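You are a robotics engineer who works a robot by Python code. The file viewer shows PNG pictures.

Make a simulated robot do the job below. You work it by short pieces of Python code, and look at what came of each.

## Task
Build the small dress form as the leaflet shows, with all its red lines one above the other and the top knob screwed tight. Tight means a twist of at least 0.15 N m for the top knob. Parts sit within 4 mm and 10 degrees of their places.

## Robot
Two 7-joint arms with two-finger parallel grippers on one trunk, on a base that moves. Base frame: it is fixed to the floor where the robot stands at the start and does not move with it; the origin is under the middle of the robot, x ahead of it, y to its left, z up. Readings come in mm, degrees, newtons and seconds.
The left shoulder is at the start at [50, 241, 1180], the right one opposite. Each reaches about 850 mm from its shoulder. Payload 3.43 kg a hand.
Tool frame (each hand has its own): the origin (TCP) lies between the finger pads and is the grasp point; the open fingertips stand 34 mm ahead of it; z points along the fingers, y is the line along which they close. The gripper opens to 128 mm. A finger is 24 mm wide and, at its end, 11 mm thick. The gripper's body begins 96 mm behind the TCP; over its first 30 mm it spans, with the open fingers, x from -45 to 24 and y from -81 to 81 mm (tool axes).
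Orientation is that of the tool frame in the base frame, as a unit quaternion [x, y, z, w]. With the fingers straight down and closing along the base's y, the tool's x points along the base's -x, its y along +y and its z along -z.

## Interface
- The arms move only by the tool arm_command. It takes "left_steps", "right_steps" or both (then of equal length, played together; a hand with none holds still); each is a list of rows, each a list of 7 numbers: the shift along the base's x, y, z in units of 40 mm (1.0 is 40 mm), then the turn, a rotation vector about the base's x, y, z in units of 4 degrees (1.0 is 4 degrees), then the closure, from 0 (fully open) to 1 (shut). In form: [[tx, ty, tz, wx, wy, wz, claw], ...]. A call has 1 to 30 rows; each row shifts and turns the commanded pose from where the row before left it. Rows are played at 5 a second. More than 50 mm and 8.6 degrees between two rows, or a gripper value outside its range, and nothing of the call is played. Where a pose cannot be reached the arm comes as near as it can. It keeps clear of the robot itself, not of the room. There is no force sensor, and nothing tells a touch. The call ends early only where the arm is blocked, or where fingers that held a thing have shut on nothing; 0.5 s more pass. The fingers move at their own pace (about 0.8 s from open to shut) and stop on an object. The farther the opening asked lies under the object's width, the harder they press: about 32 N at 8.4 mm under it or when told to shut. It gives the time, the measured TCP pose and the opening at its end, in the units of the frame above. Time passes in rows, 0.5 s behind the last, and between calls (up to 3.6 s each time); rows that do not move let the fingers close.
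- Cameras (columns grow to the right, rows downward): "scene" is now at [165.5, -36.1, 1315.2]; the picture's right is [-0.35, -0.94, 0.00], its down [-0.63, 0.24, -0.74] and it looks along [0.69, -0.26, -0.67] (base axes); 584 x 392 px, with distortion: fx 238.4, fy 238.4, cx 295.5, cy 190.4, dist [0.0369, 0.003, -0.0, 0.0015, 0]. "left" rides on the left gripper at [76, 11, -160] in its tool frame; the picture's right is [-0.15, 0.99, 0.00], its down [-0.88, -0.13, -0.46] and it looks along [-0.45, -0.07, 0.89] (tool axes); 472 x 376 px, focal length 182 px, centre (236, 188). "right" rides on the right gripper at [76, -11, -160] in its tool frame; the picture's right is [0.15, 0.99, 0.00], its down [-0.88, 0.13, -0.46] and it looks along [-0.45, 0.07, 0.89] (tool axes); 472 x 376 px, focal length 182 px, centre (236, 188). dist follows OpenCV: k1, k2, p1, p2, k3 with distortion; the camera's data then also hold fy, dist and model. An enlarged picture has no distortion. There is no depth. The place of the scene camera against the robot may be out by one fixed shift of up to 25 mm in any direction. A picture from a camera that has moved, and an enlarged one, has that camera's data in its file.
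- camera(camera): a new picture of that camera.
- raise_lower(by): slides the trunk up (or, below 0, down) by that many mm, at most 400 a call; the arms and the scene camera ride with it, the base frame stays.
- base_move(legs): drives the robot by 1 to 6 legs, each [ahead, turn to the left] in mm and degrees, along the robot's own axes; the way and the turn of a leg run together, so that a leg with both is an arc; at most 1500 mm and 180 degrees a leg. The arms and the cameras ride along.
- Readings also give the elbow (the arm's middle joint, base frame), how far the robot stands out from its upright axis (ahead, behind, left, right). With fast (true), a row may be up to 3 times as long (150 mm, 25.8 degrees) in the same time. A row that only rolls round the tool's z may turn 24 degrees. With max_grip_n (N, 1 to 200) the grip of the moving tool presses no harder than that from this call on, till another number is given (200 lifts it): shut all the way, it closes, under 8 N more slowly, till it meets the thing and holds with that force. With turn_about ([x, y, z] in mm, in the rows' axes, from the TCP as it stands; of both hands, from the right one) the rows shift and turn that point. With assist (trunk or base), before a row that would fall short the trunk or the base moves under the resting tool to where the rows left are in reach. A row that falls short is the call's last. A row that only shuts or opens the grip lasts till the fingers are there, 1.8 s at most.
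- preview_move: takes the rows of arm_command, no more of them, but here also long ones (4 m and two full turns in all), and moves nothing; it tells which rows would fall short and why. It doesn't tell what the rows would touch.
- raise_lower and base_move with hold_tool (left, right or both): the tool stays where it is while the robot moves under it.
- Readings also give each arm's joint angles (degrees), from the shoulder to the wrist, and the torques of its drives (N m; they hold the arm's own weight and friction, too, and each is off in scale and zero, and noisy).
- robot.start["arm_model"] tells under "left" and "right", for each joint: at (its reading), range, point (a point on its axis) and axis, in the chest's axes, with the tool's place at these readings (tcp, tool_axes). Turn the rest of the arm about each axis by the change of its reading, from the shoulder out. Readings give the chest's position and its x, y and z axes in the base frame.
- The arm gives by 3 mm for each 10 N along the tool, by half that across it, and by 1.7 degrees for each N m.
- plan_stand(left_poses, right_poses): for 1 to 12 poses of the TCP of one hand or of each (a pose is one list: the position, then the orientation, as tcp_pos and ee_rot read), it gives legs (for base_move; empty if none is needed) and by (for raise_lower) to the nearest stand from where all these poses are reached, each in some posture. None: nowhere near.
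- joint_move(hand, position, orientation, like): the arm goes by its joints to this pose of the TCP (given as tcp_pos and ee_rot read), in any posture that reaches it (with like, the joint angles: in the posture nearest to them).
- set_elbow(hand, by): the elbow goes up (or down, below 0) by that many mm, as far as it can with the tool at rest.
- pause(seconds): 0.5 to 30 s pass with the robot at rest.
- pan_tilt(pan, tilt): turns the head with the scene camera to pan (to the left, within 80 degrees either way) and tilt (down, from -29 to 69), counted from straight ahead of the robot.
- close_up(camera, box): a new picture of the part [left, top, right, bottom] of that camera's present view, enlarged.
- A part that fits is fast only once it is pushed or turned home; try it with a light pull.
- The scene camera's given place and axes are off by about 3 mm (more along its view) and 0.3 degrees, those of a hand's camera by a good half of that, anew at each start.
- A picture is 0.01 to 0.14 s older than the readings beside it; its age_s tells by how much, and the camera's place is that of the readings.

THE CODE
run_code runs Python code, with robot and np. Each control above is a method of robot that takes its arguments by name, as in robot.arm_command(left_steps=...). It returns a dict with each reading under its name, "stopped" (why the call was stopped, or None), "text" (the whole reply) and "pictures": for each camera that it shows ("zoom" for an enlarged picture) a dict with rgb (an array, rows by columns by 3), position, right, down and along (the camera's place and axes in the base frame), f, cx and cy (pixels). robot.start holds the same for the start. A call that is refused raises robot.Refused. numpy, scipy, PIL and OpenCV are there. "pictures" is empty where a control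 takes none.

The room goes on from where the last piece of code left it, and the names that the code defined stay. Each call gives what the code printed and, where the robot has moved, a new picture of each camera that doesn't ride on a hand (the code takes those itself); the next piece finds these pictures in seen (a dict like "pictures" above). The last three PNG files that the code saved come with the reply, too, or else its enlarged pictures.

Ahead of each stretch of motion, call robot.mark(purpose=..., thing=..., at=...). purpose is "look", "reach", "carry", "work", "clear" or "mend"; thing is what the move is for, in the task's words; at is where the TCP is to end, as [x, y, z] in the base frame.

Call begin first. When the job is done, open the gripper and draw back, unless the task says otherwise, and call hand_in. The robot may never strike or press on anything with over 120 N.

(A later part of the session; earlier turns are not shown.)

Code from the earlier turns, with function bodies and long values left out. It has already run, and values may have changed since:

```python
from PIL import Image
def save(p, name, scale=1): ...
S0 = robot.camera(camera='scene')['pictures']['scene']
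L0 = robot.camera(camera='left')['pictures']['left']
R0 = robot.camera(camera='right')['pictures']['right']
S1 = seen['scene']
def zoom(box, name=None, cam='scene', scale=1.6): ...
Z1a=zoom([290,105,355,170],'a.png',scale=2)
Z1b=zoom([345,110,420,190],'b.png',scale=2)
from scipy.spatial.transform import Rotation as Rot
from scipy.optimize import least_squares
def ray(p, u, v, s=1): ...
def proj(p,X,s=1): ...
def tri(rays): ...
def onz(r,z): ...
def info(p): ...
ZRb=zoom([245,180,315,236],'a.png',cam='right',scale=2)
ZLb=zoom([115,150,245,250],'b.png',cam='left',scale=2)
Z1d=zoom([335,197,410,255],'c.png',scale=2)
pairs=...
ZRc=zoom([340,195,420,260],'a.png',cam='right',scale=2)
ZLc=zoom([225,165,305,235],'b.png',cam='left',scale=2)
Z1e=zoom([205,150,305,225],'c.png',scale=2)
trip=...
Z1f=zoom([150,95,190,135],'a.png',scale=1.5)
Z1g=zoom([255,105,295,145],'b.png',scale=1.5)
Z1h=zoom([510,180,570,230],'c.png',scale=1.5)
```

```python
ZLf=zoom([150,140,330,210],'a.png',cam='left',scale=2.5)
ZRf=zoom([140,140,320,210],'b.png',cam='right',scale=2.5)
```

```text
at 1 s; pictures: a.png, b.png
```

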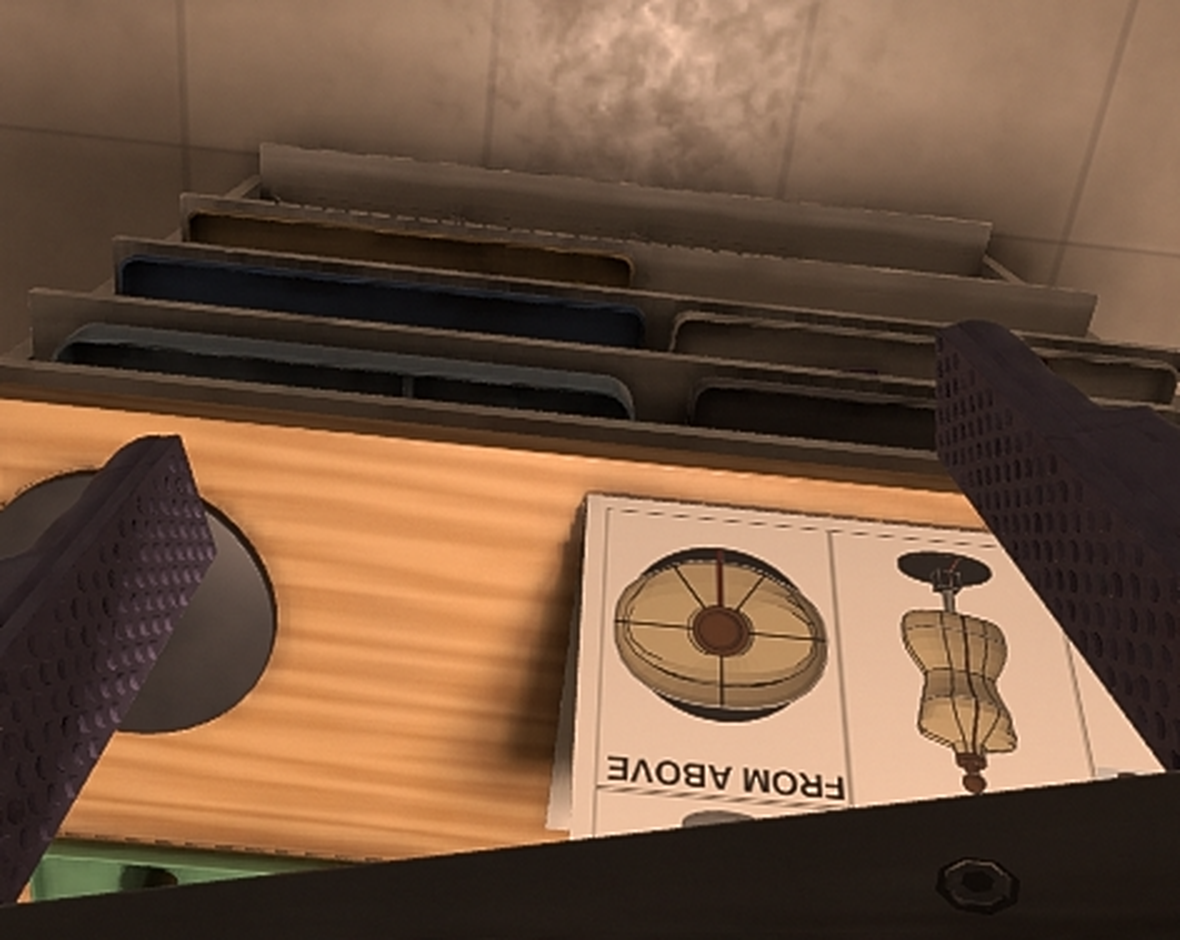

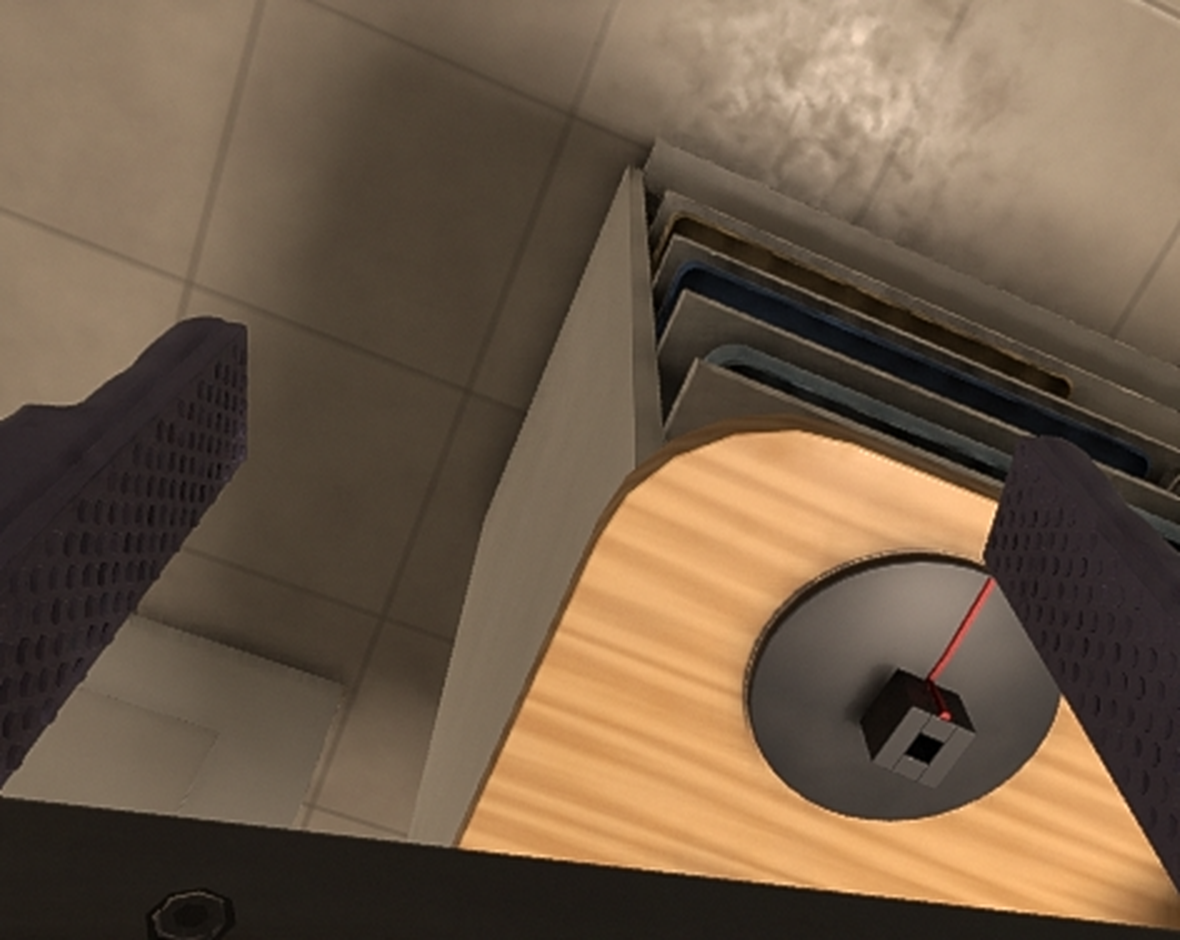

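```python
st0=robot.start
def pose(r,h): return np.array(r[h+'_tcp_pos'],float), Rot.from_quat(r[h+'_ee_rot'])
PL0=pose(st0,'left'); PR0=pose(st0,'right')
cal={'scene':np.zeros(9),'left':np.zeros(6),'right':np.zeros(6)}
def corr(p,cam,c=None):
    c=cal[cam] if c is None else c
    q=dict(p); M=np.stack([p['right'],p['down'],p['along']],1)
    U,_,Vt=np.linalg.svd(M); M=U@Vt
    pos=np.array(p['position'])+M@c[:3]
    if cam=='scene': pos=pos+Rot.from_euler('z',p.get('heading',0),degrees=True).apply(c[6:9])
    M2=M@Rot.from_rotvec(np.radians(c[3:6])).as_matrix()
    q['position']=pos;q['right'],q['down'],q['along']=M2.T
    return q
free={}  # name -> list of (pic,cam,uv,s)
for k,(a,b) in pairs.items(): free['b'+k]=[(ZRb,'right',a,2),(Z1d,'scene',b,2)]
for k,(a,b,c) in trip.items(): free['l'+k]=[(ZRc,'right',a,2),(ZLc,'left',b,2),(Z1e,'scene',c,2)]
free['sh1']=[(ZLf,'left',(261,143),2.5),(ZRf,'right',(656,140),2.5)]
free['sh2']=[(ZLf,'left',(181,193),2.5),(ZRf,'right',(667,190),2.5)]
free['sh3']=[(ZLf,'left',(114,237),2.5),(ZRf,'right',(674,235),2.5)]
free['sh4']=[(ZLf,'left',(30,289),2.5),(ZRf,'right',(684,290),2.5)]
free['sh5']=[(ZLb,'left',(174,66),2),(ZRf,'right',(696,358),2.5)]
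free['tile']=[(ZLf,'left',(184,143),2.5),(ZRf,'right',(572,117),2.5)]
free['foot']=[(ZLc,'left',(131,695),2),(Z1e,'scene',(1131,270),2)]
fing=[(ZLf,'left',(179,435),2.5,PL0,1,-1),(ZLf,'left',(216,553),2.5,PL0,-1,-1),(ZLf,'left',(937,332),2.5,PL0,1,1),(ZLf,'left',(937,457),2.5,PL0,-1,1),
(ZRf,'right',(246,326),2.5,PR0,1,-1),(ZRf,'right',(248,457),2.5,PR0,-1,-1),(ZRf,'right',(1016,443),2.5,PR0,1,1),(ZRf,'right',(984,560),2.5,PR0,-1,1),
(Z1f,'scene',(345,492),1.5,PL0,1,1),(Z1f,'scene',(508,376),1.5,PL0,-1,1),(Z1g,'scene',(368,502),1.5,PL0,1,-1),(Z1h,'scene',(498,467),1.5,PR0,1,1)]
names=list(free)
X0=np.array([tri([ray(p,*uv,s) for p,c,uv,s in free[n]])[0] for n in names])
def unpack(x): return {'scene':x[:9],'left':x[9:15],'right':x[15:21]}, x[21:24], x[24:].reshape(-1,3)
def res(x):
    c,fg,X=unpack(x); out=[]
    for n,P in zip(names,X):
        for p,cam,uv,s in free[n]:
            out+=list((proj(corr(p,cam,c[cam]),P,s)[0]-uv)/2.0)
        if n=='tile': out.append(P[2]/2)
    for p,cam,uv,s,(t,R),sx,sy in fing:
        P=t+R.apply([sx*fg[0],sy*fg[1],fg[2]])
        out+=list((proj(corr(p,cam,c[cam]),P,s)[0]-uv)/5.0)
    out+=list(c['scene'][:3]/3)+list(c['scene'][3:6]/.3)+list(c['scene'][6:]/12)
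    for h in('left','right'): out+=list(c[h][:3]/1.7)+list(c[h][3:6]/.2)
    out+=list((fg-[11.5,64,34])/[1,1,1])
    return np.array(out)
sol=least_squares(res,np.r_[np.zeros(21),11.5,64,34,X0.ravel()])
c,fg,X=unpack(sol.x); print(c,fg,sol.cost,len(sol.fun))
cov=np.linalg.inv(sol.jac.T@sol.jac); sd=np.sqrt(np.diag(cov))
for n,P,s in zip(names,X,sd[24:].reshape(-1,3)): print(n,P,s)
print(sol.fun[-48:])
cal=c
```

```text
{'scene': array([  0.24,   0.58,   0.51,  -0.04,   0.07,   0.4 ,   1.12,  -3.73, -12.41]), 'left': array([ 2.03, -0.27, -1.04, -0.03, -0.04, -0.03]), 'right': array([-1.52, -1.46,  1.37,  0.04,  0.08,  0.04])} [11.38 64.83 33.49] 11.53809819058405 163
bNR [560.27 -84.67 925.08] [1.03 0.64 1.46]
bNL [569.94 -54.8  924.78] [1.06 0.64 1.48]
bFL [598.78 -64.51 926.03] [1.15 0.69 1.53]
bFR [589.9  -94.49 924.9 ] [1.13 0.68 1.53]
bNRb [560.17 -85.23 895.76] [1.09 0.67 1.57]
bNLb [570.17 -54.72 894.96] [1.12 0.68 1.59]
bred [516.   -53.77 887.89] [0.98 0.62 1.51]
bhNR [572.52 -78.47 924.74] [1.06 0.65 1.49]
bhNL [575.34 -67.35 925.63] [1.07 0.65 1.49]
bhFL [587.87 -70.79 925.16] [1.12 0.67 1.51]
bhFR [584.43 -82.56 924.78] [1.11 0.67 1.51]
lc0 [553.92 148.6  883.95] [1.23 0.76 1.73]
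lc1 [558.97 156.67 890.27] [1.24 0.78 1.73]
lc2 [584.07 254.   890.35] [1.48 1.08 1.97]
lr [579.31 203.66 904.04] [1.36 0.89 1.8 ]
ll [610.21 241.49 939.35] [1.49 1.   1.8 ]
lm [589.66 221.27 913.44] [1.41 0.94 1.82]
ln [579.26 182.44 913.7 ] [1.31 0.82 1.72]
sh1 [ 476.48 -184.36   18.28] [ 3.27  2.47 12.74]
sh2 [ 473.82 -182.74  322.53] [2.49 1.89 7.72]
sh3 [ 474.32 -183.04  491.99] [2.07 1.58 5.51]
sh4 [ 473.2  -182.85  644.54] [1.7  1.3  3.88]
sh5 [ 472.81 -182.94  775.98] [1.37 1.06 2.68]
tile [ 467.6  -274.03   -0.19] [2.95 2.3  1.99]
foot [740.74 100.78 881.98] [2.88 1.   2.9 ]
[ 0.16  0.74  0.16  0.35  0.17 -0.52  0.41 -0.23  0.31  0.62 -0.18  0.08  0.18 -1.02 -0.88 -0.89  0.11  0.    0.05 -0.22  0.01 -0.21 -0.11  0.32
  0.08  0.19  0.17 -0.15  0.22  1.32  0.09 -0.31 -1.03  1.2  -0.16 -0.61 -0.17 -0.2  -0.17 -0.89 -0.86  0.81  0.22  0.41  0.2  -0.12  0.83 -0.51]
at 1 s; pictures: none, as the robot has not moved
```

```python
def sray(p,u,v,s=2): return ray(corr(p,'scene'),u,v,s)
for n,p,uv,zs in [('hiptop',Z1a,(513,258),(965,975,985)),('hipred',Z1a,(393,222),(975,)),('hipbotfront',Z1a,(470,712),(883,)),('hipband L',Z1a,(264,527),(910,)),('hipband R',Z1a,(748,470),(910,)),
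 ('hipband side',Z1a,(345,601),(910,)),('hipband back',Z1a,(690,547),(910,)),('hiptop side',Z1a,(406,330),(975,)),('hiptop back',Z1a,(636,296),(975,)),('hipbot side',Z1a,(352,692),(883,)),
 ('neck',Z1b,(481,98),(990,1000,1010)),('neckred',Z1b,(535,116),(1000,)),('neckside',Z1b,(449,118),(1000,)),('chestbot side',Z1b,(327,513),(883,)),('chestbot red',Z1b,(510,492),(883,)),
 ('cap',Z1b,(799,430),(893,)),('knob bot',Z1b,(572,722),(883,)),('knob ball',Z1b,(594,636),(910,)),('pole end',Z1b,(826,332),(900,910)),('pole mid',Z1b,(100,185),(900,910)),
 ('trayFR',Z1b,(903,318),(895,)),('trayNR',Z1b,(808,778),(895,)),('backboard bot',Z1b,(1112,388),(880,)),('backboard bot2',Z1a,(270,204),(880,))]:
    print(n,[onz(sray(p,*uv),z) for z in zs])
Z1i=zoom([300,112,340,140],'a.png',scale=2)
Z1j=zoom([352,108,392,136],'b.png',scale=2)
Z1k=zoom([378,135,418,165],'c.png',scale=2)
Z1l=zoom([365,162,405,190])
Z1m=zoom([320,122,360,150])
Z1n=zoom([280,70,320,100])
```

```text
hiptop [array([901.39, 100.14, 965.  ]), array([880.02,  97.72, 975.  ]), array([858.64,  95.3 , 985.  ])]
hipred [array([895.67, 132.21, 975.  ])]
hipbotfront [array([804.43,  93.85, 883.  ])]
hipband L [array([841.66, 156.58, 910.  ])]
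hipband R [array([898.25,  31.23, 910.  ])]
hipband side [array([808.83, 128.38, 910.  ])]
hipband back [array([853.54,  43.22, 910.  ])]
hiptop side [array([833.88, 118.39, 975.  ])]
hiptop back [array([864.05,  63.86, 975.  ])]
hipbot side [array([807.71, 125.89, 883.  ])]
neck [array([926.09, -68.82, 990.  ]), array([ 902.24,  -66.08, 1000.  ]), array([ 878.39,  -63.34, 1010.  ])]
neckred [array([ 891.85,  -81.81, 1000.  ])]
neckside [array([ 885.3 ,  -55.99, 1000.  ])]
chestbot side [array([840.16, -37.97, 883.  ])]
chestbot red [array([864.64, -96.7 , 883.  ])]
cap [array([ 905.98, -189.81,  893.  ])]
knob bot [array([ 742.86, -108.88,  883.  ])]
knob ball [array([ 748.23, -109.39,  910.  ])]
pole end [array([ 963.38, -204.31,  900.  ]), array([ 943.9 , -198.84,  910.  ])]
pole mid [array([1029.67,   53.55,  900.  ]), array([1008.55,   52.67,  910.  ])]
trayFR [array([ 989.02, -235.28,  895.  ])]
trayNR [array([ 713.95, -166.66,  895.  ])]
backboard bot [array([ 980.  , -307.91,  880.  ])]
backboard bot2 [array([1109.42,  209.61,  880.  ])]
at 1 s; pictures: a.png, b.png, c.png
```

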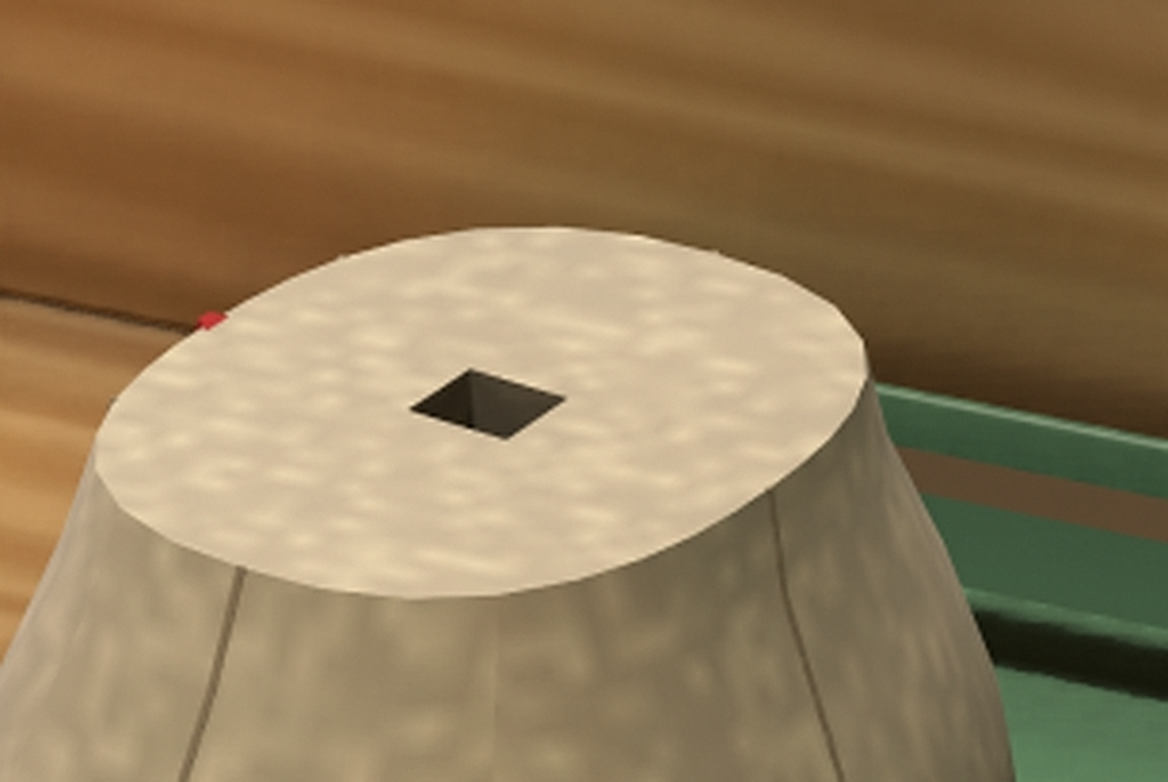

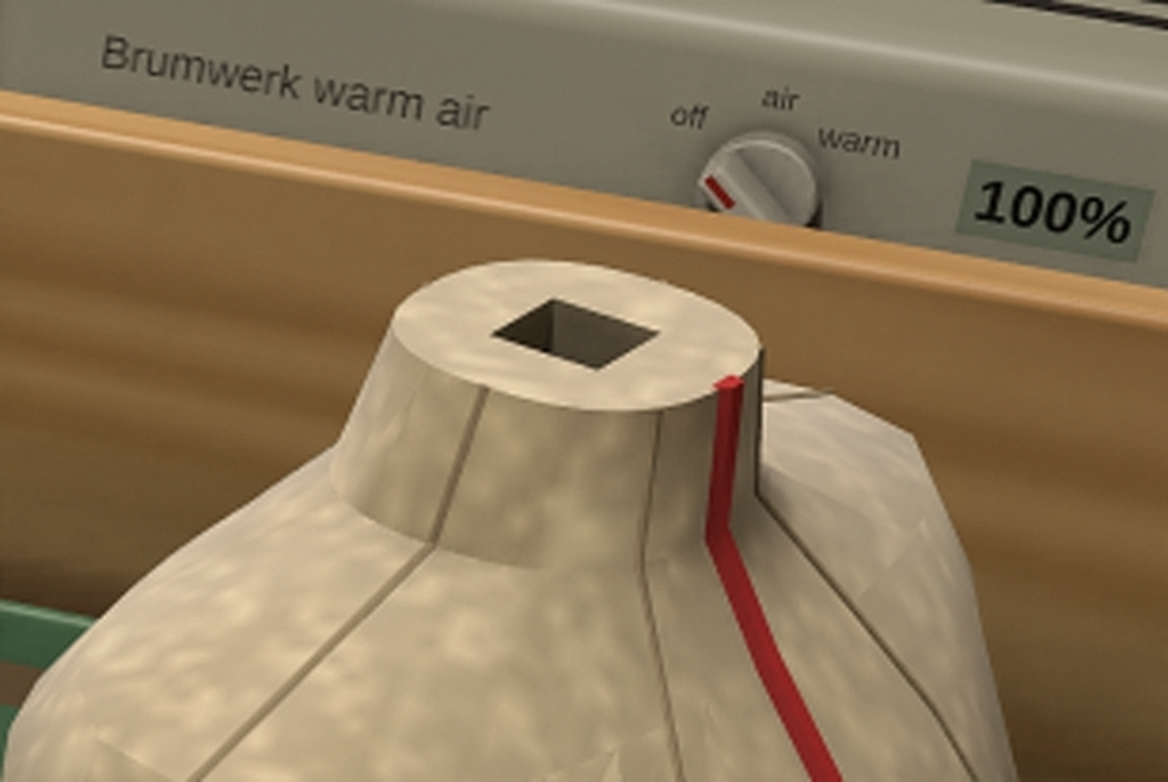

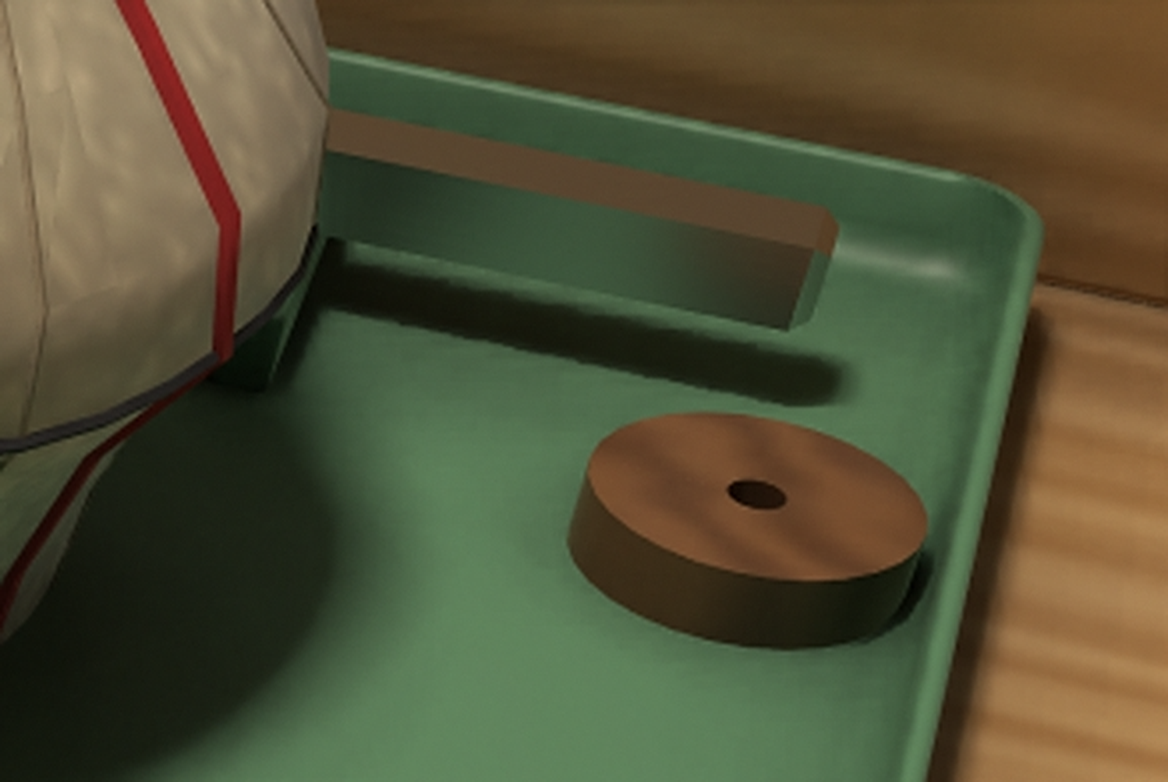

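```python
TH=-14.1
eu=np.array([np.cos(np.radians(TH)),np.sin(np.radians(TH)),0]); ev=np.array([-eu[1],eu[0],0]); ez=np.array([0,0,1.])
def uv(P): P=np.array(P); return np.array([P@eu,P@ev,P[2]])
def xy(u,v,z=0): return u*eu+v*ev+z*ez
for n,p,q,z in [('door bot1',S0,(320,214),0),('door bot2',S0,(437,206),0),('wallcorner',S0,(521,349),0),('wall2',S0,(584,325),0),('wall3',S0,(560,390),0),
 ('door S1',S1,(445,268),0),('door S1b',S1,(583,330),0),('tab r',S1,(446,160),880),('tab r2',S1,(444,255),880),('tab f',S1,(400,273),880),('tab f2',S1,(150,175),880),('basket',S1,(90,245),0)]:
    P=onz(sray(p,*q,1),z); print(n,P,uv(P))
# leaflet plane
D=dict(zip(names,X))
pts=np.array([D[k] for k in ('lc0','lc1','lc2','lr','ll','lm','ln')]); c0=pts.mean(0); n=np.linalg.svd(pts-c0)[2][2]
for q in [(303,87),(162,65),(154,173)]:
    o,d=sray(S1,*q,1); P=o+d*((c0-o)@n)/(d@n); print('leaf',P,uv(P))
for q in [(1168,168),(220,0)]:
    o,d=sray(Z1b,*q); P=o+d*((1025-o@eu)/(d@eu)); print('back',P,uv(P))
for a,b in [((310,122),(540,122)),((440,100),(668,143))]:
    print('wheel',tri([ray(corr(L0,'left'),*a,2),ray(corr(R0,'right'),*b,2)]))
print('R0 wall',onz(ray(corr(R0,'right'),172,85,2),0), 'L0 wall',onz(ray(corr(L0,'left'),78,195,2),0),'bucket',onz(ray(corr(L0,'left'),130,55,2),0))
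pv=robot.preview_move(right_steps=[[1,0,-1,0,0,0,0]]*3); print(pv)
zoom([90,0,260,80],'a.png',cam='left',scale=2);
```

```text
door bot1 [1208.1  -626.96    0.  ] [1324.44 -313.76    0.  ]
door bot2 [  968.39 -1473.59     0.  ] [ 1298.21 -1193.28     0.  ]
wallcorner [  139.8  -1118.83     0.  ] [  408.15 -1051.06     0.  ]
wall2 [  115.17 -1492.01     0.  ] [  475.17 -1419.01     0.  ]
wall3 [   -3.32 -1116.4      0.  ] [  268.75 -1083.58     0.  ]
door S1 [1161.18 -691.68    0.  ] [1294.7  -387.96    0.  ]
door S1b [  947.4  -1222.68     0.  ] [1216.72 -955.04    0.  ]
tab r [ 912.92 -317.9   880.  ] [962.86 -85.92 880.  ]
tab r2 [ 527.13 -219.69  880.  ] [564.76 -84.65 880.  ]
tab f [ 465.16 -127.13  880.  ] [482.11  -9.98 880.  ]
tab f2 [654.11 563.42 880.  ] [497.15 705.8  880.  ]
basket [ 881.02 1554.66    0.  ] [ 475.74 1722.45    0.  ]
leaf [ 698.9   111.19 1145.72] [ 650.75  278.1  1145.72]
leaf [ 802.33  515.59 1145.69] [ 652.55  695.51 1145.69]
leaf [657.75 549.98 886.73] [503.95 693.64 886.73]
back [ 982.08 -297.62  960.94] [1025.    -49.4   960.94]
back [1061.15   17.16  963.55] [1025.    275.16  963.55]
wheel (array([ 169.4 , -130.27,  504.45]), [0.58, 0.58])
wheel (array([166.08, 129.35, 486.5 ]), [3.43, 3.43])
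R0 wall [  158.08 -1143.45     0.  ] L0 wall [  155.49 -1151.86     0.  ] bucket [-157.92 -769.28    0.  ]
{'stopped': None, 'text': 'every row is in reach', 'every row is in reach': '', 'pictures': {}}
at 1 s; pictures: scene, a.png
```

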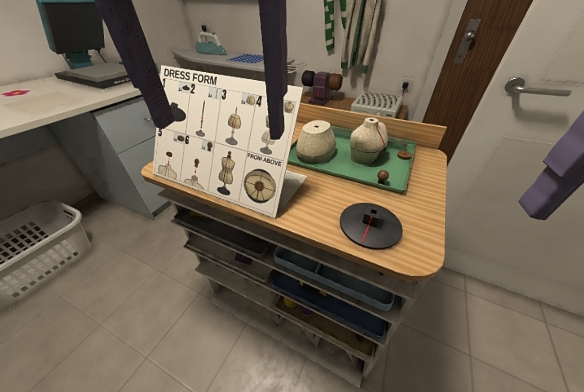

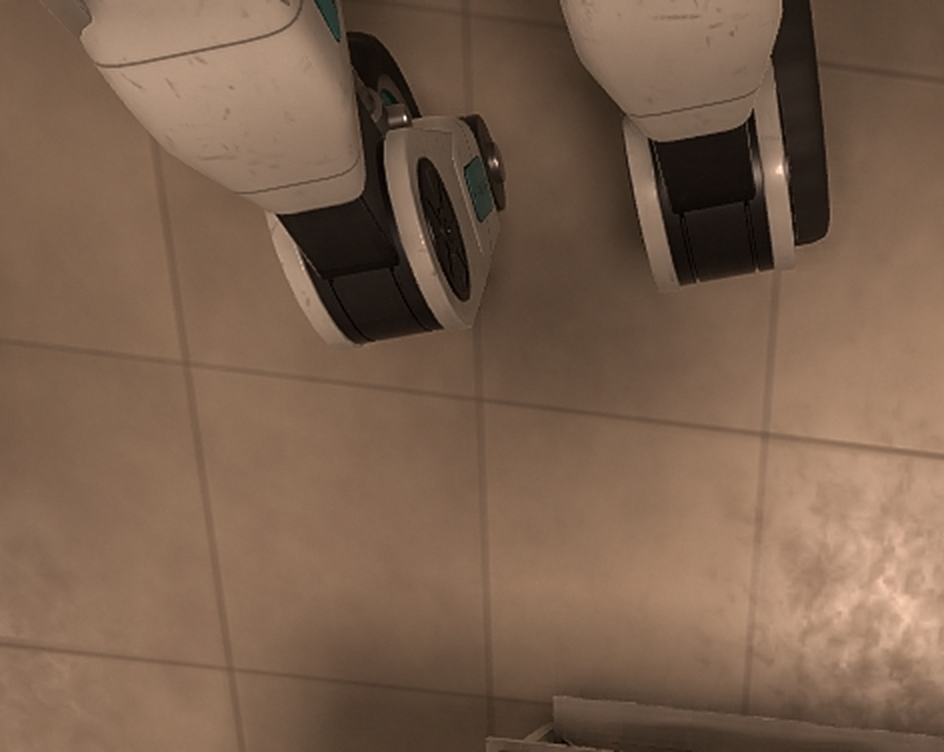

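```python
robot.mark(purpose='look', thing='grippers', at=[376.2,-230.3,1177.7])
r=robot.pan_tilt(pan=-12, tilt=5)
S2=robot.camera(camera='scene')['pictures']['scene']; save(S2,'a.png',2); print(info(S2))
```

```text
{'position': array([ 184.1,  -24.4, 1388.3]), 'right': array([-0.21, -0.98,  0.  ]), 'down': array([-0.09,  0.02, -1.  ]), 'along': array([ 0.97, -0.21, -0.09]), 'f': 238.4, 'cx': 295.5, 'cy': 190.4, 'fy': 238.4, 'dist': array([ 0.04,  0.  , -0.  ,  0.  ,  0.  ]), 'model': 'radial', 'age_s': 0.042}
at 3 s; pictures: scene, a.png
```

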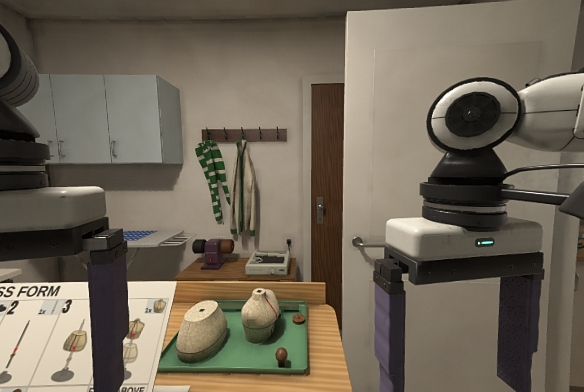

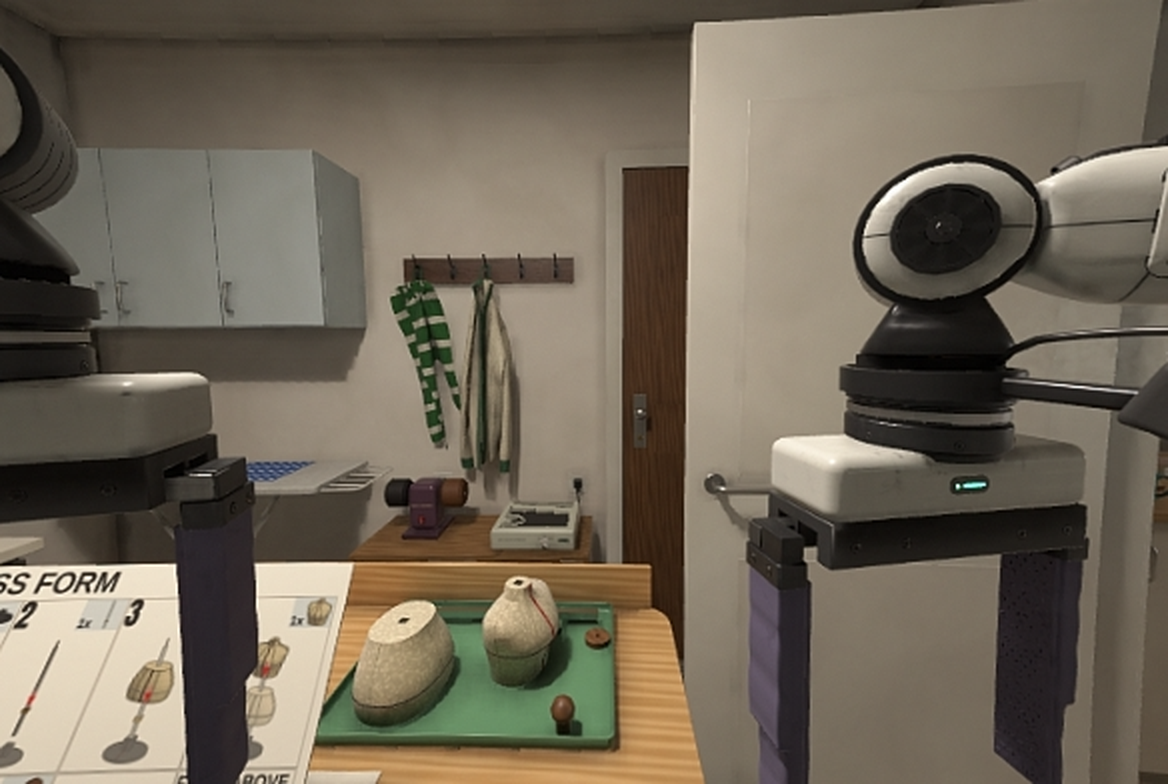

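```python
Z2a=zoom([170,292,250,368],'a.png',scale=2)
Z2b=zoom([235,282,315,340],'b.png',scale=2)
Z2c=zoom([255,335,315,378],'c.png',scale=2)
```

```text
at 3 s; pictures: a.png, b.png, c.png
```

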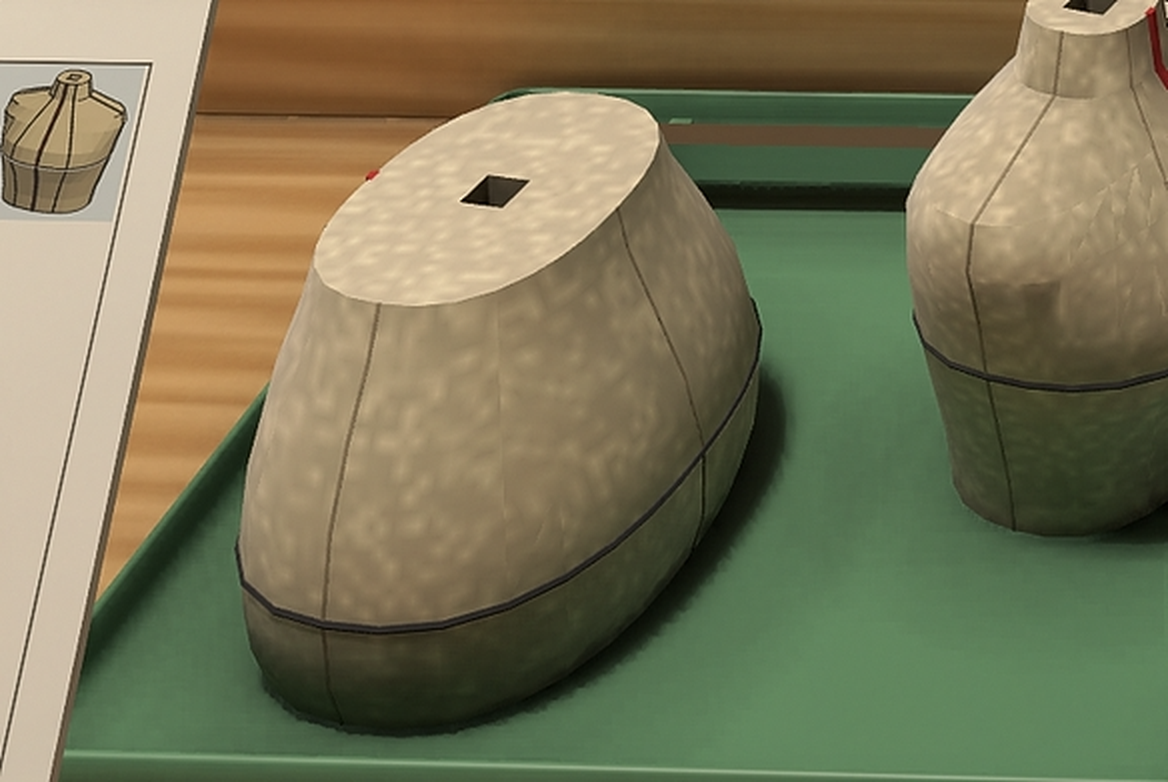

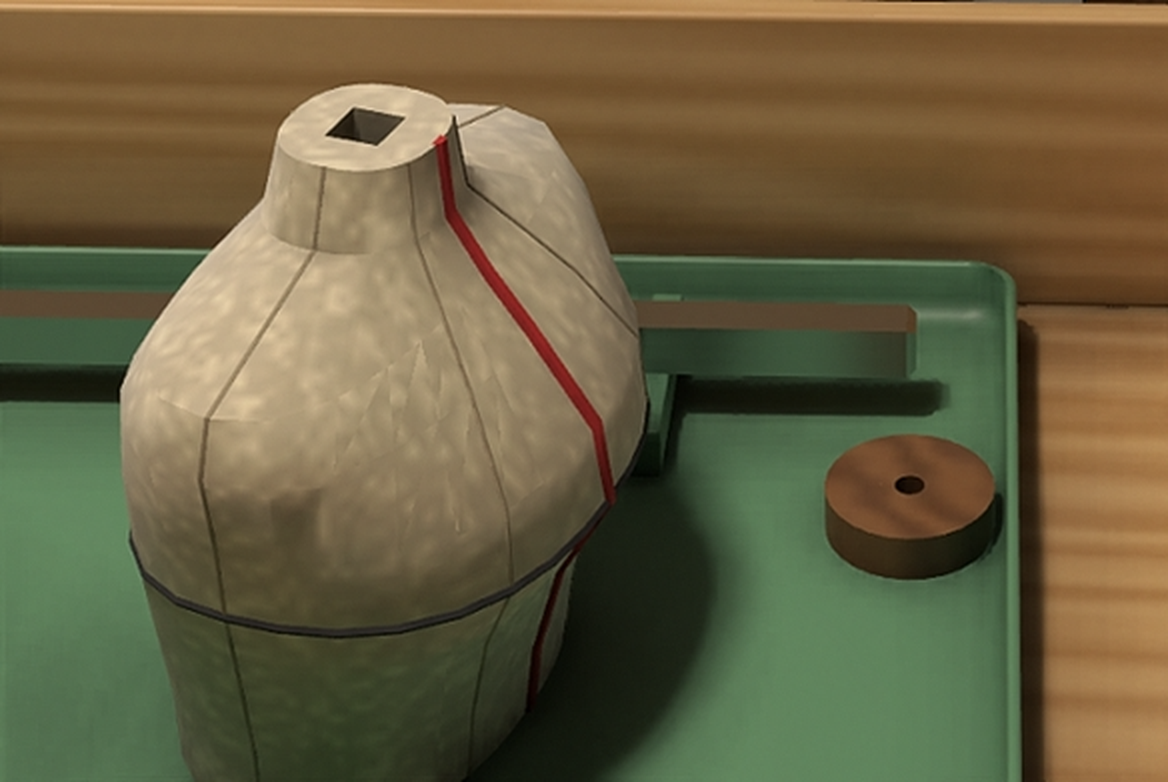

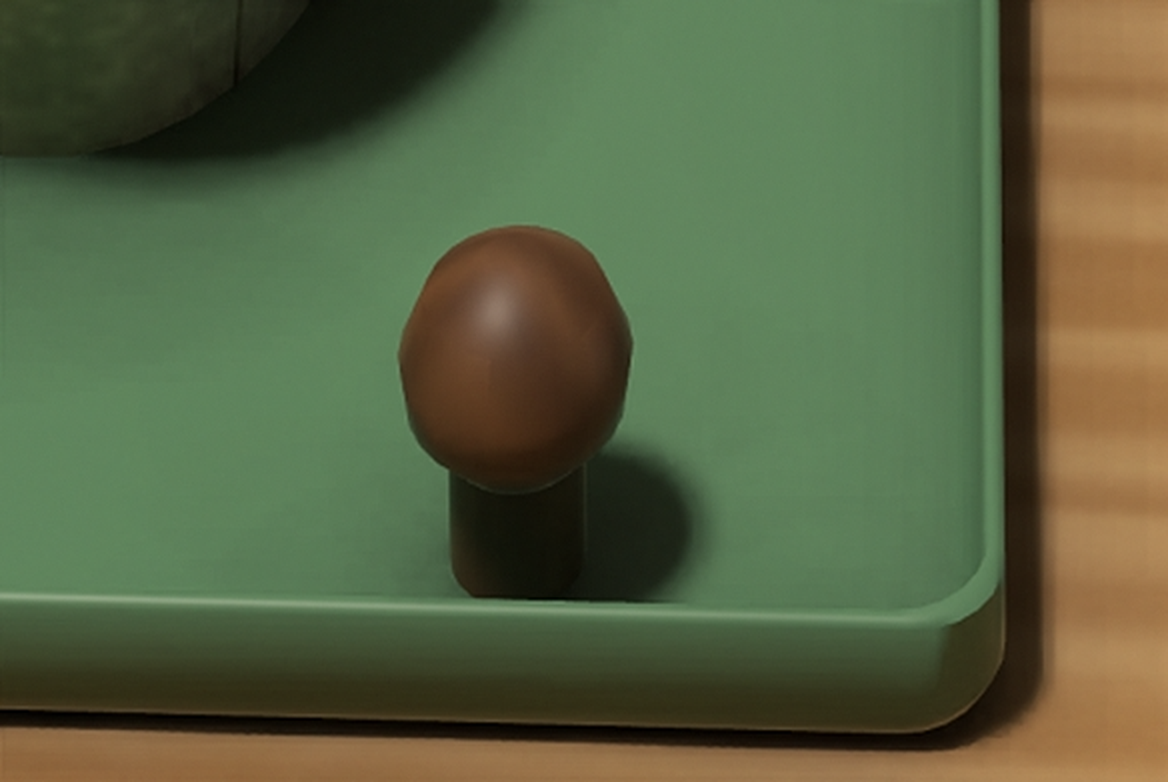

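```python
F={'hipc':[(Z1i,(488,403)),(Z2a,(494.5,191))],'hipred':[(Z1i,(213,319)),(Z2a,(373,175))],'hipside':[(Z1i,(241,568)),(Z2a,(378,303))],'hipback':[(Z1i,(772,490)),(Z2a,(619,209))],
'bandside':[(Z1a,(345,601)),(Z2a,(324,625))],'bandback':[(Z1a,(690,547)),(Z2a,(704,455))],'botside':[(Z1a,(352,692)),(Z2a,(343,726))],
'neck':[(Z1j,(576,333)),(Z2b,(365.5,126))],'neckred':[(Z1j,(730,381)),(Z2b,(440,139))],'neckside':[(Z1j,(486,386)),(Z2b,(324,167))],
'cbandside':[(Z1b,(330,388)),(Z2b,(226,618))],'cbandred':[(Z1b,(599,379)),(Z2b,(610,501))],'bust':[(Z1b,(602,328)),(Z2b,(598,425))],'cbotside':[(Z1b,(327,513)),(Z2a,(1015,530))],
'cap':[(Z1k,(757,494)),(Z2b,(909,484))],'poleTF':[(Z1k,(812,248)),(Z2b,(905,332))],'poleBF':[(Z1k,(789,330)),(Z2b,(906,376))],'ball':[(Z1b,(594,636)),(Z2c,(516,358))],
'cradle':[(Z1k,(268,390)),(Z2b,(660,474))],'bb':[(Z1b,(1112,388))]}
for k,o in F.items():
    if len(o)<2: continue
    P,e=tri([sray(p,*q) for p,q in o]); print(k,P,uv(P),e)
```

```text
hipc [902.99 100.82 964.45] [851.23 317.76 964.45] [0.41, 0.41]
hipred [918.31 135.77 964.86] [857.56 355.4  964.86] [0.33, 0.33]
hipside [858.26 122.46 963.33] [802.56 327.86 963.33] [0.47, 0.47]
hipback [886.4   65.86 964.49] [843.65 279.82 964.49] [0.17, 0.17]
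bandside [832.03 132.84 895.9 ] [774.6  331.54 895.9 ] [0.53, 0.53]
bandback [869.09  43.93 901.06] [832.2  254.33 901.06] [0.16, 0.16]
botside [840.47 131.78 861.43] [783.04 332.56 861.43] [0.38, 0.38]
neck [910.33 -66.62 996.62] [899.14 157.16 996.62] [0.44, 0.44]
neckred [900.85 -82.6  996.57] [893.83 139.35 996.57] [0.45, 0.45]
neckside [894.3  -56.55 996.62] [881.14 163.02 996.62] [0.46, 0.46]
cbandside [860.39 -32.83 917.71] [842.47 177.76 917.71] [0.64, 0.64]
cbandred [ 876.81 -116.82  921.17] [878.85 100.31 921.17] [0.62, 0.62]
bust [ 880.6  -114.65  937.03] [882.   103.33 937.03] [0.36, 0.36]
cbotside [866.15 -39.56 867.04] [849.69 172.64 867.04] [0.71, 0.71]
cap [ 934.84 -197.91  876.73] [954.89  35.79 876.73] [0.74, 0.74]
poleTF [ 972.96 -205.58  892.67] [993.73  37.64 892.67] [0.61, 0.61]
poleBF [ 974.48 -206.31  879.67] [995.38  37.31 879.67] [0.83, 0.83]
ball [ 766.27 -113.05  897.87] [770.73  77.03 897.87] [0.37, 0.37]
cradle [ 966.87 -141.08  867.27] [972.11  98.72 867.27] [0.75, 0.75]
at 3 s; pictures: none, as the robot has not moved
```

```python
AM=robot.start['arm_model']
def rodr(a,th):
    K=np.array([[0,-a[2],a[1]],[a[2],0,-a[0]],[-a[1],a[0],0]])
    return np.eye(3)+np.sin(th)[:,None,None]*K+(1-np.cos(th))[:,None,None]*(K@K)
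def fk(h,Q):
    m=AM[h]; Q=np.atleast_2d(Q); N=len(Q)
    R=np.tile(np.eye(3),(N,1,1)); t=np.zeros((N,3)); P=[];A=[]
    for i in range(7):
        a=np.array(m['axis'][i]);a=a/np.linalg.norm(a); p=np.array(m['point'][i])
        P.append(R@p+t); A.append(R@a)
        Ri=rodr(a,np.radians(Q[:,i]-m['at'][i]))
        t=t+np.einsum('nij,nj->ni',R,p-Ri@p); R=R@Ri
    U,_,Vt=np.linalg.svd(np.array(m['tool_axes']).T)
    return R@np.array(m['tcp'])+t, R@(U@Vt), np.stack(P,1), np.stack(A,1)
def ik(h,pos,Rm,Q,it=40,margin=2):
    Q=np.atleast_2d(np.array(Q,float)).copy(); rg=np.array(AM[h]['range'])
    for _ in range(it):
        t,R,P,A=fk(h,Q)
        e=np.concatenate([(pos-t)/300,Rot.from_matrix(Rm@R.transpose(0,2,1)).as_rotvec()],1)
        if np.abs(e).max()<1e-4: break
        J=np.concatenate([np.cross(A,t[:,None]-P)/300,A],2).transpose(0,2,1)
        for k in range(2):
            dq=(J.transpose(0,2,1)@np.linalg.solve(J@J.transpose(0,2,1)+1e-3*np.eye(6),e[...,None]))[...,0]
            lock=((Q<=rg[:,0]+margin+1e-6)&(dq<0))|((Q>=rg[:,1]-margin-1e-6)&(dq>0))
            if not lock.any(): break
            J=J*(~lock)[:,None,:]
        dq=dq/np.maximum(1,np.abs(dq).max(1,keepdims=True)/0.5)
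        Q=np.clip(Q+np.degrees(dq),rg[:,0]+margin,rg[:,1]-margin)
    t,R,P,A=fk(h,Q)
    err=np.linalg.norm(pos-t,axis=1)+np.degrees(Rot.from_matrix(Rm@R.transpose(0,2,1)).magnitude())
    return Q,err,P
def tool(az,tilt,cam='low'):
    # fingers point to azimuth az, tilt from straight down; cam 'low': tool x is on the lower/rear side
    a=np.radians(az);t=np.radians(tilt); hdir=np.array([np.cos(a),np.sin(a),0])
    z=hdir*np.sin(t)-ez*np.cos(t); x=-hdir*np.cos(t)-ez*np.sin(t)
    if cam!='low': x=-x
    return np.stack([x,np.cross(z,x),z],1)
def Rz(d): return Rot.from_euler('z',d,degrees=True).as_matrix()
rng=np.random.default_rng(0)
def test(h,stand,p,Rm,n=40):
    u,v,H,zc=stand; Rb=Rz(H); o=np.array([u,v,zc])
    rg=np.array(AM[h]['range']); Q=rng.uniform(rg[:,0],rg[:,1],(n,7))
    Q,err,P=ik(h,Rb.T@(np.array(p)-o),Rb.T@Rm,Q)
    ok=err<1
    return Q[ok],P[ok]@Rb.T+o
def key(c,az,tilt,cam,dz=20):
    Rm=tool(az,tilt,cam); return np.array(c,float)-Rm[:,2]*dz,Rm
K={'pole_g':key((970,180,902),90,0,'low',27),'pole_i':key((580,70,1030),86,90,'low',27),
'hipA_g':key((817,305,917),-10,26,'low'),'hipA_t':key((580,70,1260),86,26,'low'),'hipA_b':key((580,70,1005),86,26,'low'),
'hipB_g':key((817,305,917),170,35,'low'),'hipB_t':key((580,70,1260),-94,35,'low'),'hipB_b':key((580,70,1005),-94,35,'low'),
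'ch_g':key((872,154,945),160,20,'low'),'ch_t':key((580,70,1290),86,20,'low'),'cap_g':key((924,38,890),90,0,'low',28),'knob_t':key((580,70,1250),90,0,'low')}
for stand in [(700,-300,90,1230),(620,-330,75,1230),(500,-300,60,1230),(280,100,0,1230),(240,250,-35,1230),(330,-170,10,1230),(450,-380,10,1230)]:
    print(stand)
    for h in('left','right'):
        print('  ',h,{k:len(test(h,stand,*v)[0]) for k,v in K.items()})
```

```text
(700, -300, 90, 1230)
   left {'pole_g': 0, 'pole_i': 0, 'hipA_g': 0, 'hipA_t': 20, 'hipA_b': 14, 'hipB_g': 0, 'hipB_t': 0, 'hipB_b': 13, 'ch_g': 0, 'ch_t': 22, 'cap_g': 0, 'knob_t': 10}
   right {'pole_g': 15, 'pole_i': 14, 'hipA_g': 0, 'hipA_t': 10, 'hipA_b': 6, 'hipB_g': 18, 'hipB_t': 0, 'hipB_b': 17, 'ch_g': 25, 'ch_t': 7, 'cap_g': 20, 'knob_t': 16}
(620, -330, 75, 1230)
   left {'pole_g': 0, 'pole_i': 14, 'hipA_g': 0, 'hipA_t': 18, 'hipA_b': 10, 'hipB_g': 0, 'hipB_t': 0, 'hipB_b': 12, 'ch_g': 0, 'ch_t': 9, 'cap_g': 0, 'knob_t': 4}
   right {'pole_g': 18, 'pole_i': 20, 'hipA_g': 0, 'hipA_t': 9, 'hipA_b': 13, 'hipB_g': 0, 'hipB_t': 0, 'hipB_b': 0, 'ch_g': 10, 'ch_t': 12, 'cap_g': 7, 'knob_t': 18}
(500, -300, 60, 1230)
   left {'pole_g': 0, 'pole_i': 10, 'hipA_g': 21, 'hipA_t': 9, 'hipA_b': 8, 'hipB_g': 0, 'hipB_t': 14, 'hipB_b': 13, 'ch_g': 0, 'ch_t': 6, 'cap_g': 0, 'knob_t': 11}
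   right {'pole_g': 25, 'pole_i': 22, 'hipA_g': 0, 'hipA_t': 12, 'hipA_b': 12, 'hipB_g': 0, 'hipB_t': 0, 'hipB_b': 0, 'ch_g': 12, 'ch_t': 15, 'cap_g': 13, 'knob_t': 16}
(280, 100, 0, 1230)
   left {'pole_g': 0, 'pole_i': 0, 'hipA_g': 16, 'hipA_t': 9, 'hipA_b': 10, 'hipB_g': 0, 'hipB_t': 21, 'hipB_b': 15, 'ch_g': 0, 'ch_t': 5, 'cap_g': 0, 'knob_t': 8}
   right {'pole_g': 0, 'pole_i': 19, 'hipA_g': 0, 'hipA_t': 19, 'hipA_b': 13, 'hipB_g': 0, 'hipB_t': 8, 'hipB_b': 3, 'ch_g': 0, 'ch_t': 7, 'cap_g': 0, 'knob_t': 11}
(240, 250, -35, 1230)
   left {'pole_g': 25, 'pole_i': 0, 'hipA_g': 20, 'hipA_t': 4, 'hipA_b': 6, 'hipB_g': 22, 'hipB_t': 11, 'hipB_b': 25, 'ch_g': 22, 'ch_t': 5, 'cap_g': 0, 'knob_t': 8}
   right {'pole_g': 0, 'pole_i': 21, 'hipA_g': 0, 'hipA_t': 19, 'hipA_b': 9, 'hipB_g': 0, 'hipB_t': 8, 'hipB_b': 7, 'ch_g': 0, 'ch_t': 13, 'cap_g': 0, 'knob_t': 8}
(330, -170, 10, 1230)
   left {'pole_g': 0, 'pole_i': 21, 'hipA_g': 24, 'hipA_t': 5, 'hipA_b': 6, 'hipB_g': 0, 'hipB_t': 17, 'hipB_b': 19, 'ch_g': 0, 'ch_t': 3, 'cap_g': 19, 'knob_t': 17}
   right {'pole_g': 0, 'pole_i': 20, 'hipA_g': 0, 'hipA_t': 12, 'hipA_b': 17, 'hipB_g': 0, 'hipB_t': 0, 'hipB_b': 0, 'ch_g': 0, 'ch_t': 13, 'cap_g': 0, 'knob_t': 0}
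(450, -380, 10, 1230)
   left {'pole_g': 15, 'pole_i': 0, 'hipA_g': 30, 'hipA_t': 21, 'hipA_b': 0, 'hipB_g': 0, 'hipB_t': 24, 'hipB_b': 31, 'ch_g': 19, 'ch_t': 21, 'cap_g': 18, 'knob_t': 13}
   right {'pole_g': 0, 'pole_i': 20, 'hipA_g': 0, 'hipA_t': 0, 'hipA_b': 0, 'hipB_g': 0, 'hipB_t': 0, 'hipB_b': 0, 'ch_g': 0, 'ch_t': 0, 'cap_g': 0, 'knob_t': 0}
at 3 s; pictures: none, as the robot has not moved
```

```python
# cabinet side
for q in [(632,168),(487,520)]:
    P=onz(ray(corr(ZRf,'right'),*q,2.5),0); print(uv(P))
def marg(h,Q):
    rg=np.array(AM[h]['range']); return np.minimum(Q-rg[:,0],rg[:,1]-Q).min(1)
K['hipB_g']=key((817,305,917),170,28,'low',22);K['hipB_t']=key((580,70,1252),-94,28,'low',22);K['hipB_b']=key((580,70,1005),-94,28,'low',22)
K['hipV_g']=key((817,305,917),170,0,'low',22)
for H in (90,100,110,120,135):
    a=np.radians(H); vv=-95-max(170*np.sin(a)+abs(180*np.cos(a)),0)
    for u in (600,680,760,840):
        stand=(u,round(vv),H,1230); out={}
        for k in ('pole_g','pole_i','hipV_g','hipA_g','hipB_g','hipB_t','hipB_b','ch_g','ch_t','cap_g','knob_t'):
            Q,P=test('right',stand,*K[k]); out[k]=int(marg('right',Q).max()) if len(Q) else -1
        print(stand,out)
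```

```text
[545.92 -73.93   0.  ]
[1001.26  -79.15    0.  ]
(600, -265, 90, 1230) {'pole_g': 36, 'pole_i': 24, 'hipV_g': 33, 'hipA_g': 22, 'hipB_g': 47, 'hipB_t': 3, 'hipB_b': 30, 'ch_g': 28, 'ch_t': 21, 'cap_g': 10, 'knob_t': 23}
(680, -265, 90, 1230) {'pole_g': 37, 'pole_i': 2, 'hipV_g': 31, 'hipA_g': 19, 'hipB_g': 49, 'hipB_t': 2, 'hipB_b': 16, 'ch_g': 24, 'ch_t': 17, 'cap_g': 7, 'knob_t': 15}
(760, -265, 90, 1230) {'pole_g': 27, 'pole_i': -1, 'hipV_g': 31, 'hipA_g': -1, 'hipB_g': 48, 'hipB_t': -1, 'hipB_b': -1, 'ch_g': 25, 'ch_t': -1, 'cap_g': 9, 'knob_t': -1}
(840, -265, 90, 1230) {'pole_g': 9, 'pole_i': -1, 'hipV_g': 16, 'hipA_g': -1, 'hipB_g': 40, 'hipB_t': -1, 'hipB_b': -1, 'ch_g': 29, 'ch_t': -1, 'cap_g': 16, 'knob_t': -1}
(600, -294, 100, 1230) {'pole_g': 24, 'pole_i': 22, 'hipV_g': 33, 'hipA_g': 25, 'hipB_g': 49, 'hipB_t': 10, 'hipB_b': 21, 'ch_g': 27, 'ch_t': 11, 'cap_g': 8, 'knob_t': 17}
(680, -294, 100, 1230) {'pole_g': 36, 'pole_i': 15, 'hipV_g': 34, 'hipA_g': 22, 'hipB_g': 53, 'hipB_t': 4, 'hipB_b': 12, 'ch_g': 22, 'ch_t': 19, 'cap_g': 5, 'knob_t': 22}
(760, -294, 100, 1230) {'pole_g': 35, 'pole_i': 2, 'hipV_g': 25, 'hipA_g': 16, 'hipB_g': 55, 'hipB_t': -1, 'hipB_b': 14, 'ch_g': 22, 'ch_t': 9, 'cap_g': 6, 'knob_t': 9}
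(840, -294, 100, 1230) {'pole_g': 37, 'pole_i': -1, 'hipV_g': 29, 'hipA_g': -1, 'hipB_g': 51, 'hipB_t': -1, 'hipB_b': -1, 'ch_g': 26, 'ch_t': -1, 'cap_g': 13, 'knob_t': -1}
(600, -316, 110, 1230) {'pole_g': 39, 'pole_i': 19, 'hipV_g': 36, 'hipA_g': 21, 'hipB_g': 48, 'hipB_t': 7, 'hipB_b': 13, 'ch_g': 25, 'ch_t': 17, 'cap_g': 7, 'knob_t': 20}
(680, -316, 110, 1230) {'pole_g': 32, 'pole_i': 6, 'hipV_g': 24, 'hipA_g': 16, 'hipB_g': 55, 'hipB_t': 10, 'hipB_b': 29, 'ch_g': 19, 'ch_t': 18, 'cap_g': 2, 'knob_t': 21}
(760, -316, 110, 1230) {'pole_g': 27, 'pole_i': 8, 'hipV_g': 33, 'hipA_g': 19, 'hipB_g': 53, 'hipB_t': 2, 'hipB_b': 28, 'ch_g': 18, 'ch_t': 18, 'cap_g': 2, 'knob_t': 17}
(840, -316, 110, 1230) {'pole_g': 33, 'pole_i': -1, 'hipV_g': 37, 'hipA_g': -1, 'hipB_g': 55, 'hipB_t': -1, 'hipB_b': 8, 'ch_g': 21, 'ch_t': -1, 'cap_g': 8, 'knob_t': -1}
(600, -332, 120, 1230) {'pole_g': 30, 'pole_i': 15, 'hipV_g': 32, 'hipA_g': 20, 'hipB_g': 53, 'hipB_t': 10, 'hipB_b': 29, 'ch_g': 24, 'ch_t': 6, 'cap_g': 6, 'knob_t': 12}
(680, -332, 120, 1230) {'pole_g': 30, 'pole_i': 20, 'hipV_g': 23, 'hipA_g': 17, 'hipB_g': 55, 'hipB_t': 7, 'hipB_b': 29, 'ch_g': 17, 'ch_t': 15, 'cap_g': -1, 'knob_t': 19}
(760, -332, 120, 1230) {'pole_g': 27, 'pole_i': 11, 'hipV_g': 36, 'hipA_g': 20, 'hipB_g': 37, 'hipB_t': 9, 'hipB_b': 27, 'ch_g': 14, 'ch_t': 15, 'cap_g': -1, 'knob_t': 23}
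(840, -332, 120, 1230) {'pole_g': 28, 'pole_i': 3, 'hipV_g': 35, 'hipA_g': 20, 'hipB_g': 56, 'hipB_t': -1, 'hipB_b': 26, 'ch_g': 16, 'ch_t': 13, 'cap_g': 2, 'knob_t': 14}
(600, -342, 135, 1230) {'pole_g': 36, 'pole_i': 9, 'hipV_g': 43, 'hipA_g': 25, 'hipB_g': 36, 'hipB_t': 10, 'hipB_b': 27, 'ch_g': 24, 'ch_t': 5, 'cap_g': 8, 'knob_t': 10}
(680, -342, 135, 1230) {'pole_g': 28, 'pole_i': 19, 'hipV_g': 38, 'hipA_g': 21, 'hipB_g': 41, 'hipB_t': 10, 'hipB_b': 26, 'ch_g': 14, 'ch_t': 3, 'cap_g': -1, 'knob_t': 13}
(760, -342, 135, 1230) {'pole_g': 22, 'pole_i': 15, 'hipV_g': 35, 'hipA_g': 14, 'hipB_g': 46, 'hipB_t': 5, 'hipB_b': 16, 'ch_g': 8, 'ch_t': 14, 'cap_g': -1, 'knob_t': 15}
(840, -342, 135, 1230) {'pole_g': 20, 'pole_i': 7, 'hipV_g': 14, 'hipA_g': 13, 'hipB_g': 45, 'hipB_t': 9, 'hipB_b': 27, 'ch_g': 7, 'ch_t': 12, 'cap_g': -1, 'knob_t': 19}
at 3 s; pictures: none, as the robot has not moved
```

```python
from PIL import ImageDraw
def overlay(p,cam,lines,name,s=2,gamma=1.0):
    q=corr(p,cam); a=p['rgb']
    if gamma!=1: a=(255*(a/255.)**gamma).astype(np.uint8)
    im=Image.fromarray(a); im=im.resize((int(im.width*s),int(im.height*s)),Image.LANCZOS); d=ImageDraw.Draw(im)
    for L in lines:
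        pts=proj(q,np.array(L),s)
        if len(pts)==1:
            x,y=pts[0]; d.line([x-5,y,x+5,y],fill=(0,255,255)); d.line([x,y-5,x,y+5],fill=(0,255,255))
        else: d.line([tuple(t) for t in pts],fill=(0,255,0))
    im.save(name)
def rect(T,x0,x1,y,z): return [T[0]+T[1].apply(p) for p in [(x0,-y,z),(x1,-y,z),(x1,y,z),(x0,y,z),(x0,-y,z)]]
Z2d=zoom([0,130,150,280]); Z2e=zoom([360,150,584,310])
overlay(Z2d,'scene',[rect(PL0,-45,24,75,z) for z in (-96,-126)],'a.png',gamma=.6)
overlay(Z2e,'scene',[rect(PR0,-45,24,75,z) for z in (-96,-126)],'b.png',gamma=.6)
```

```text
at 3 s; pictures: a.png, b.png
```

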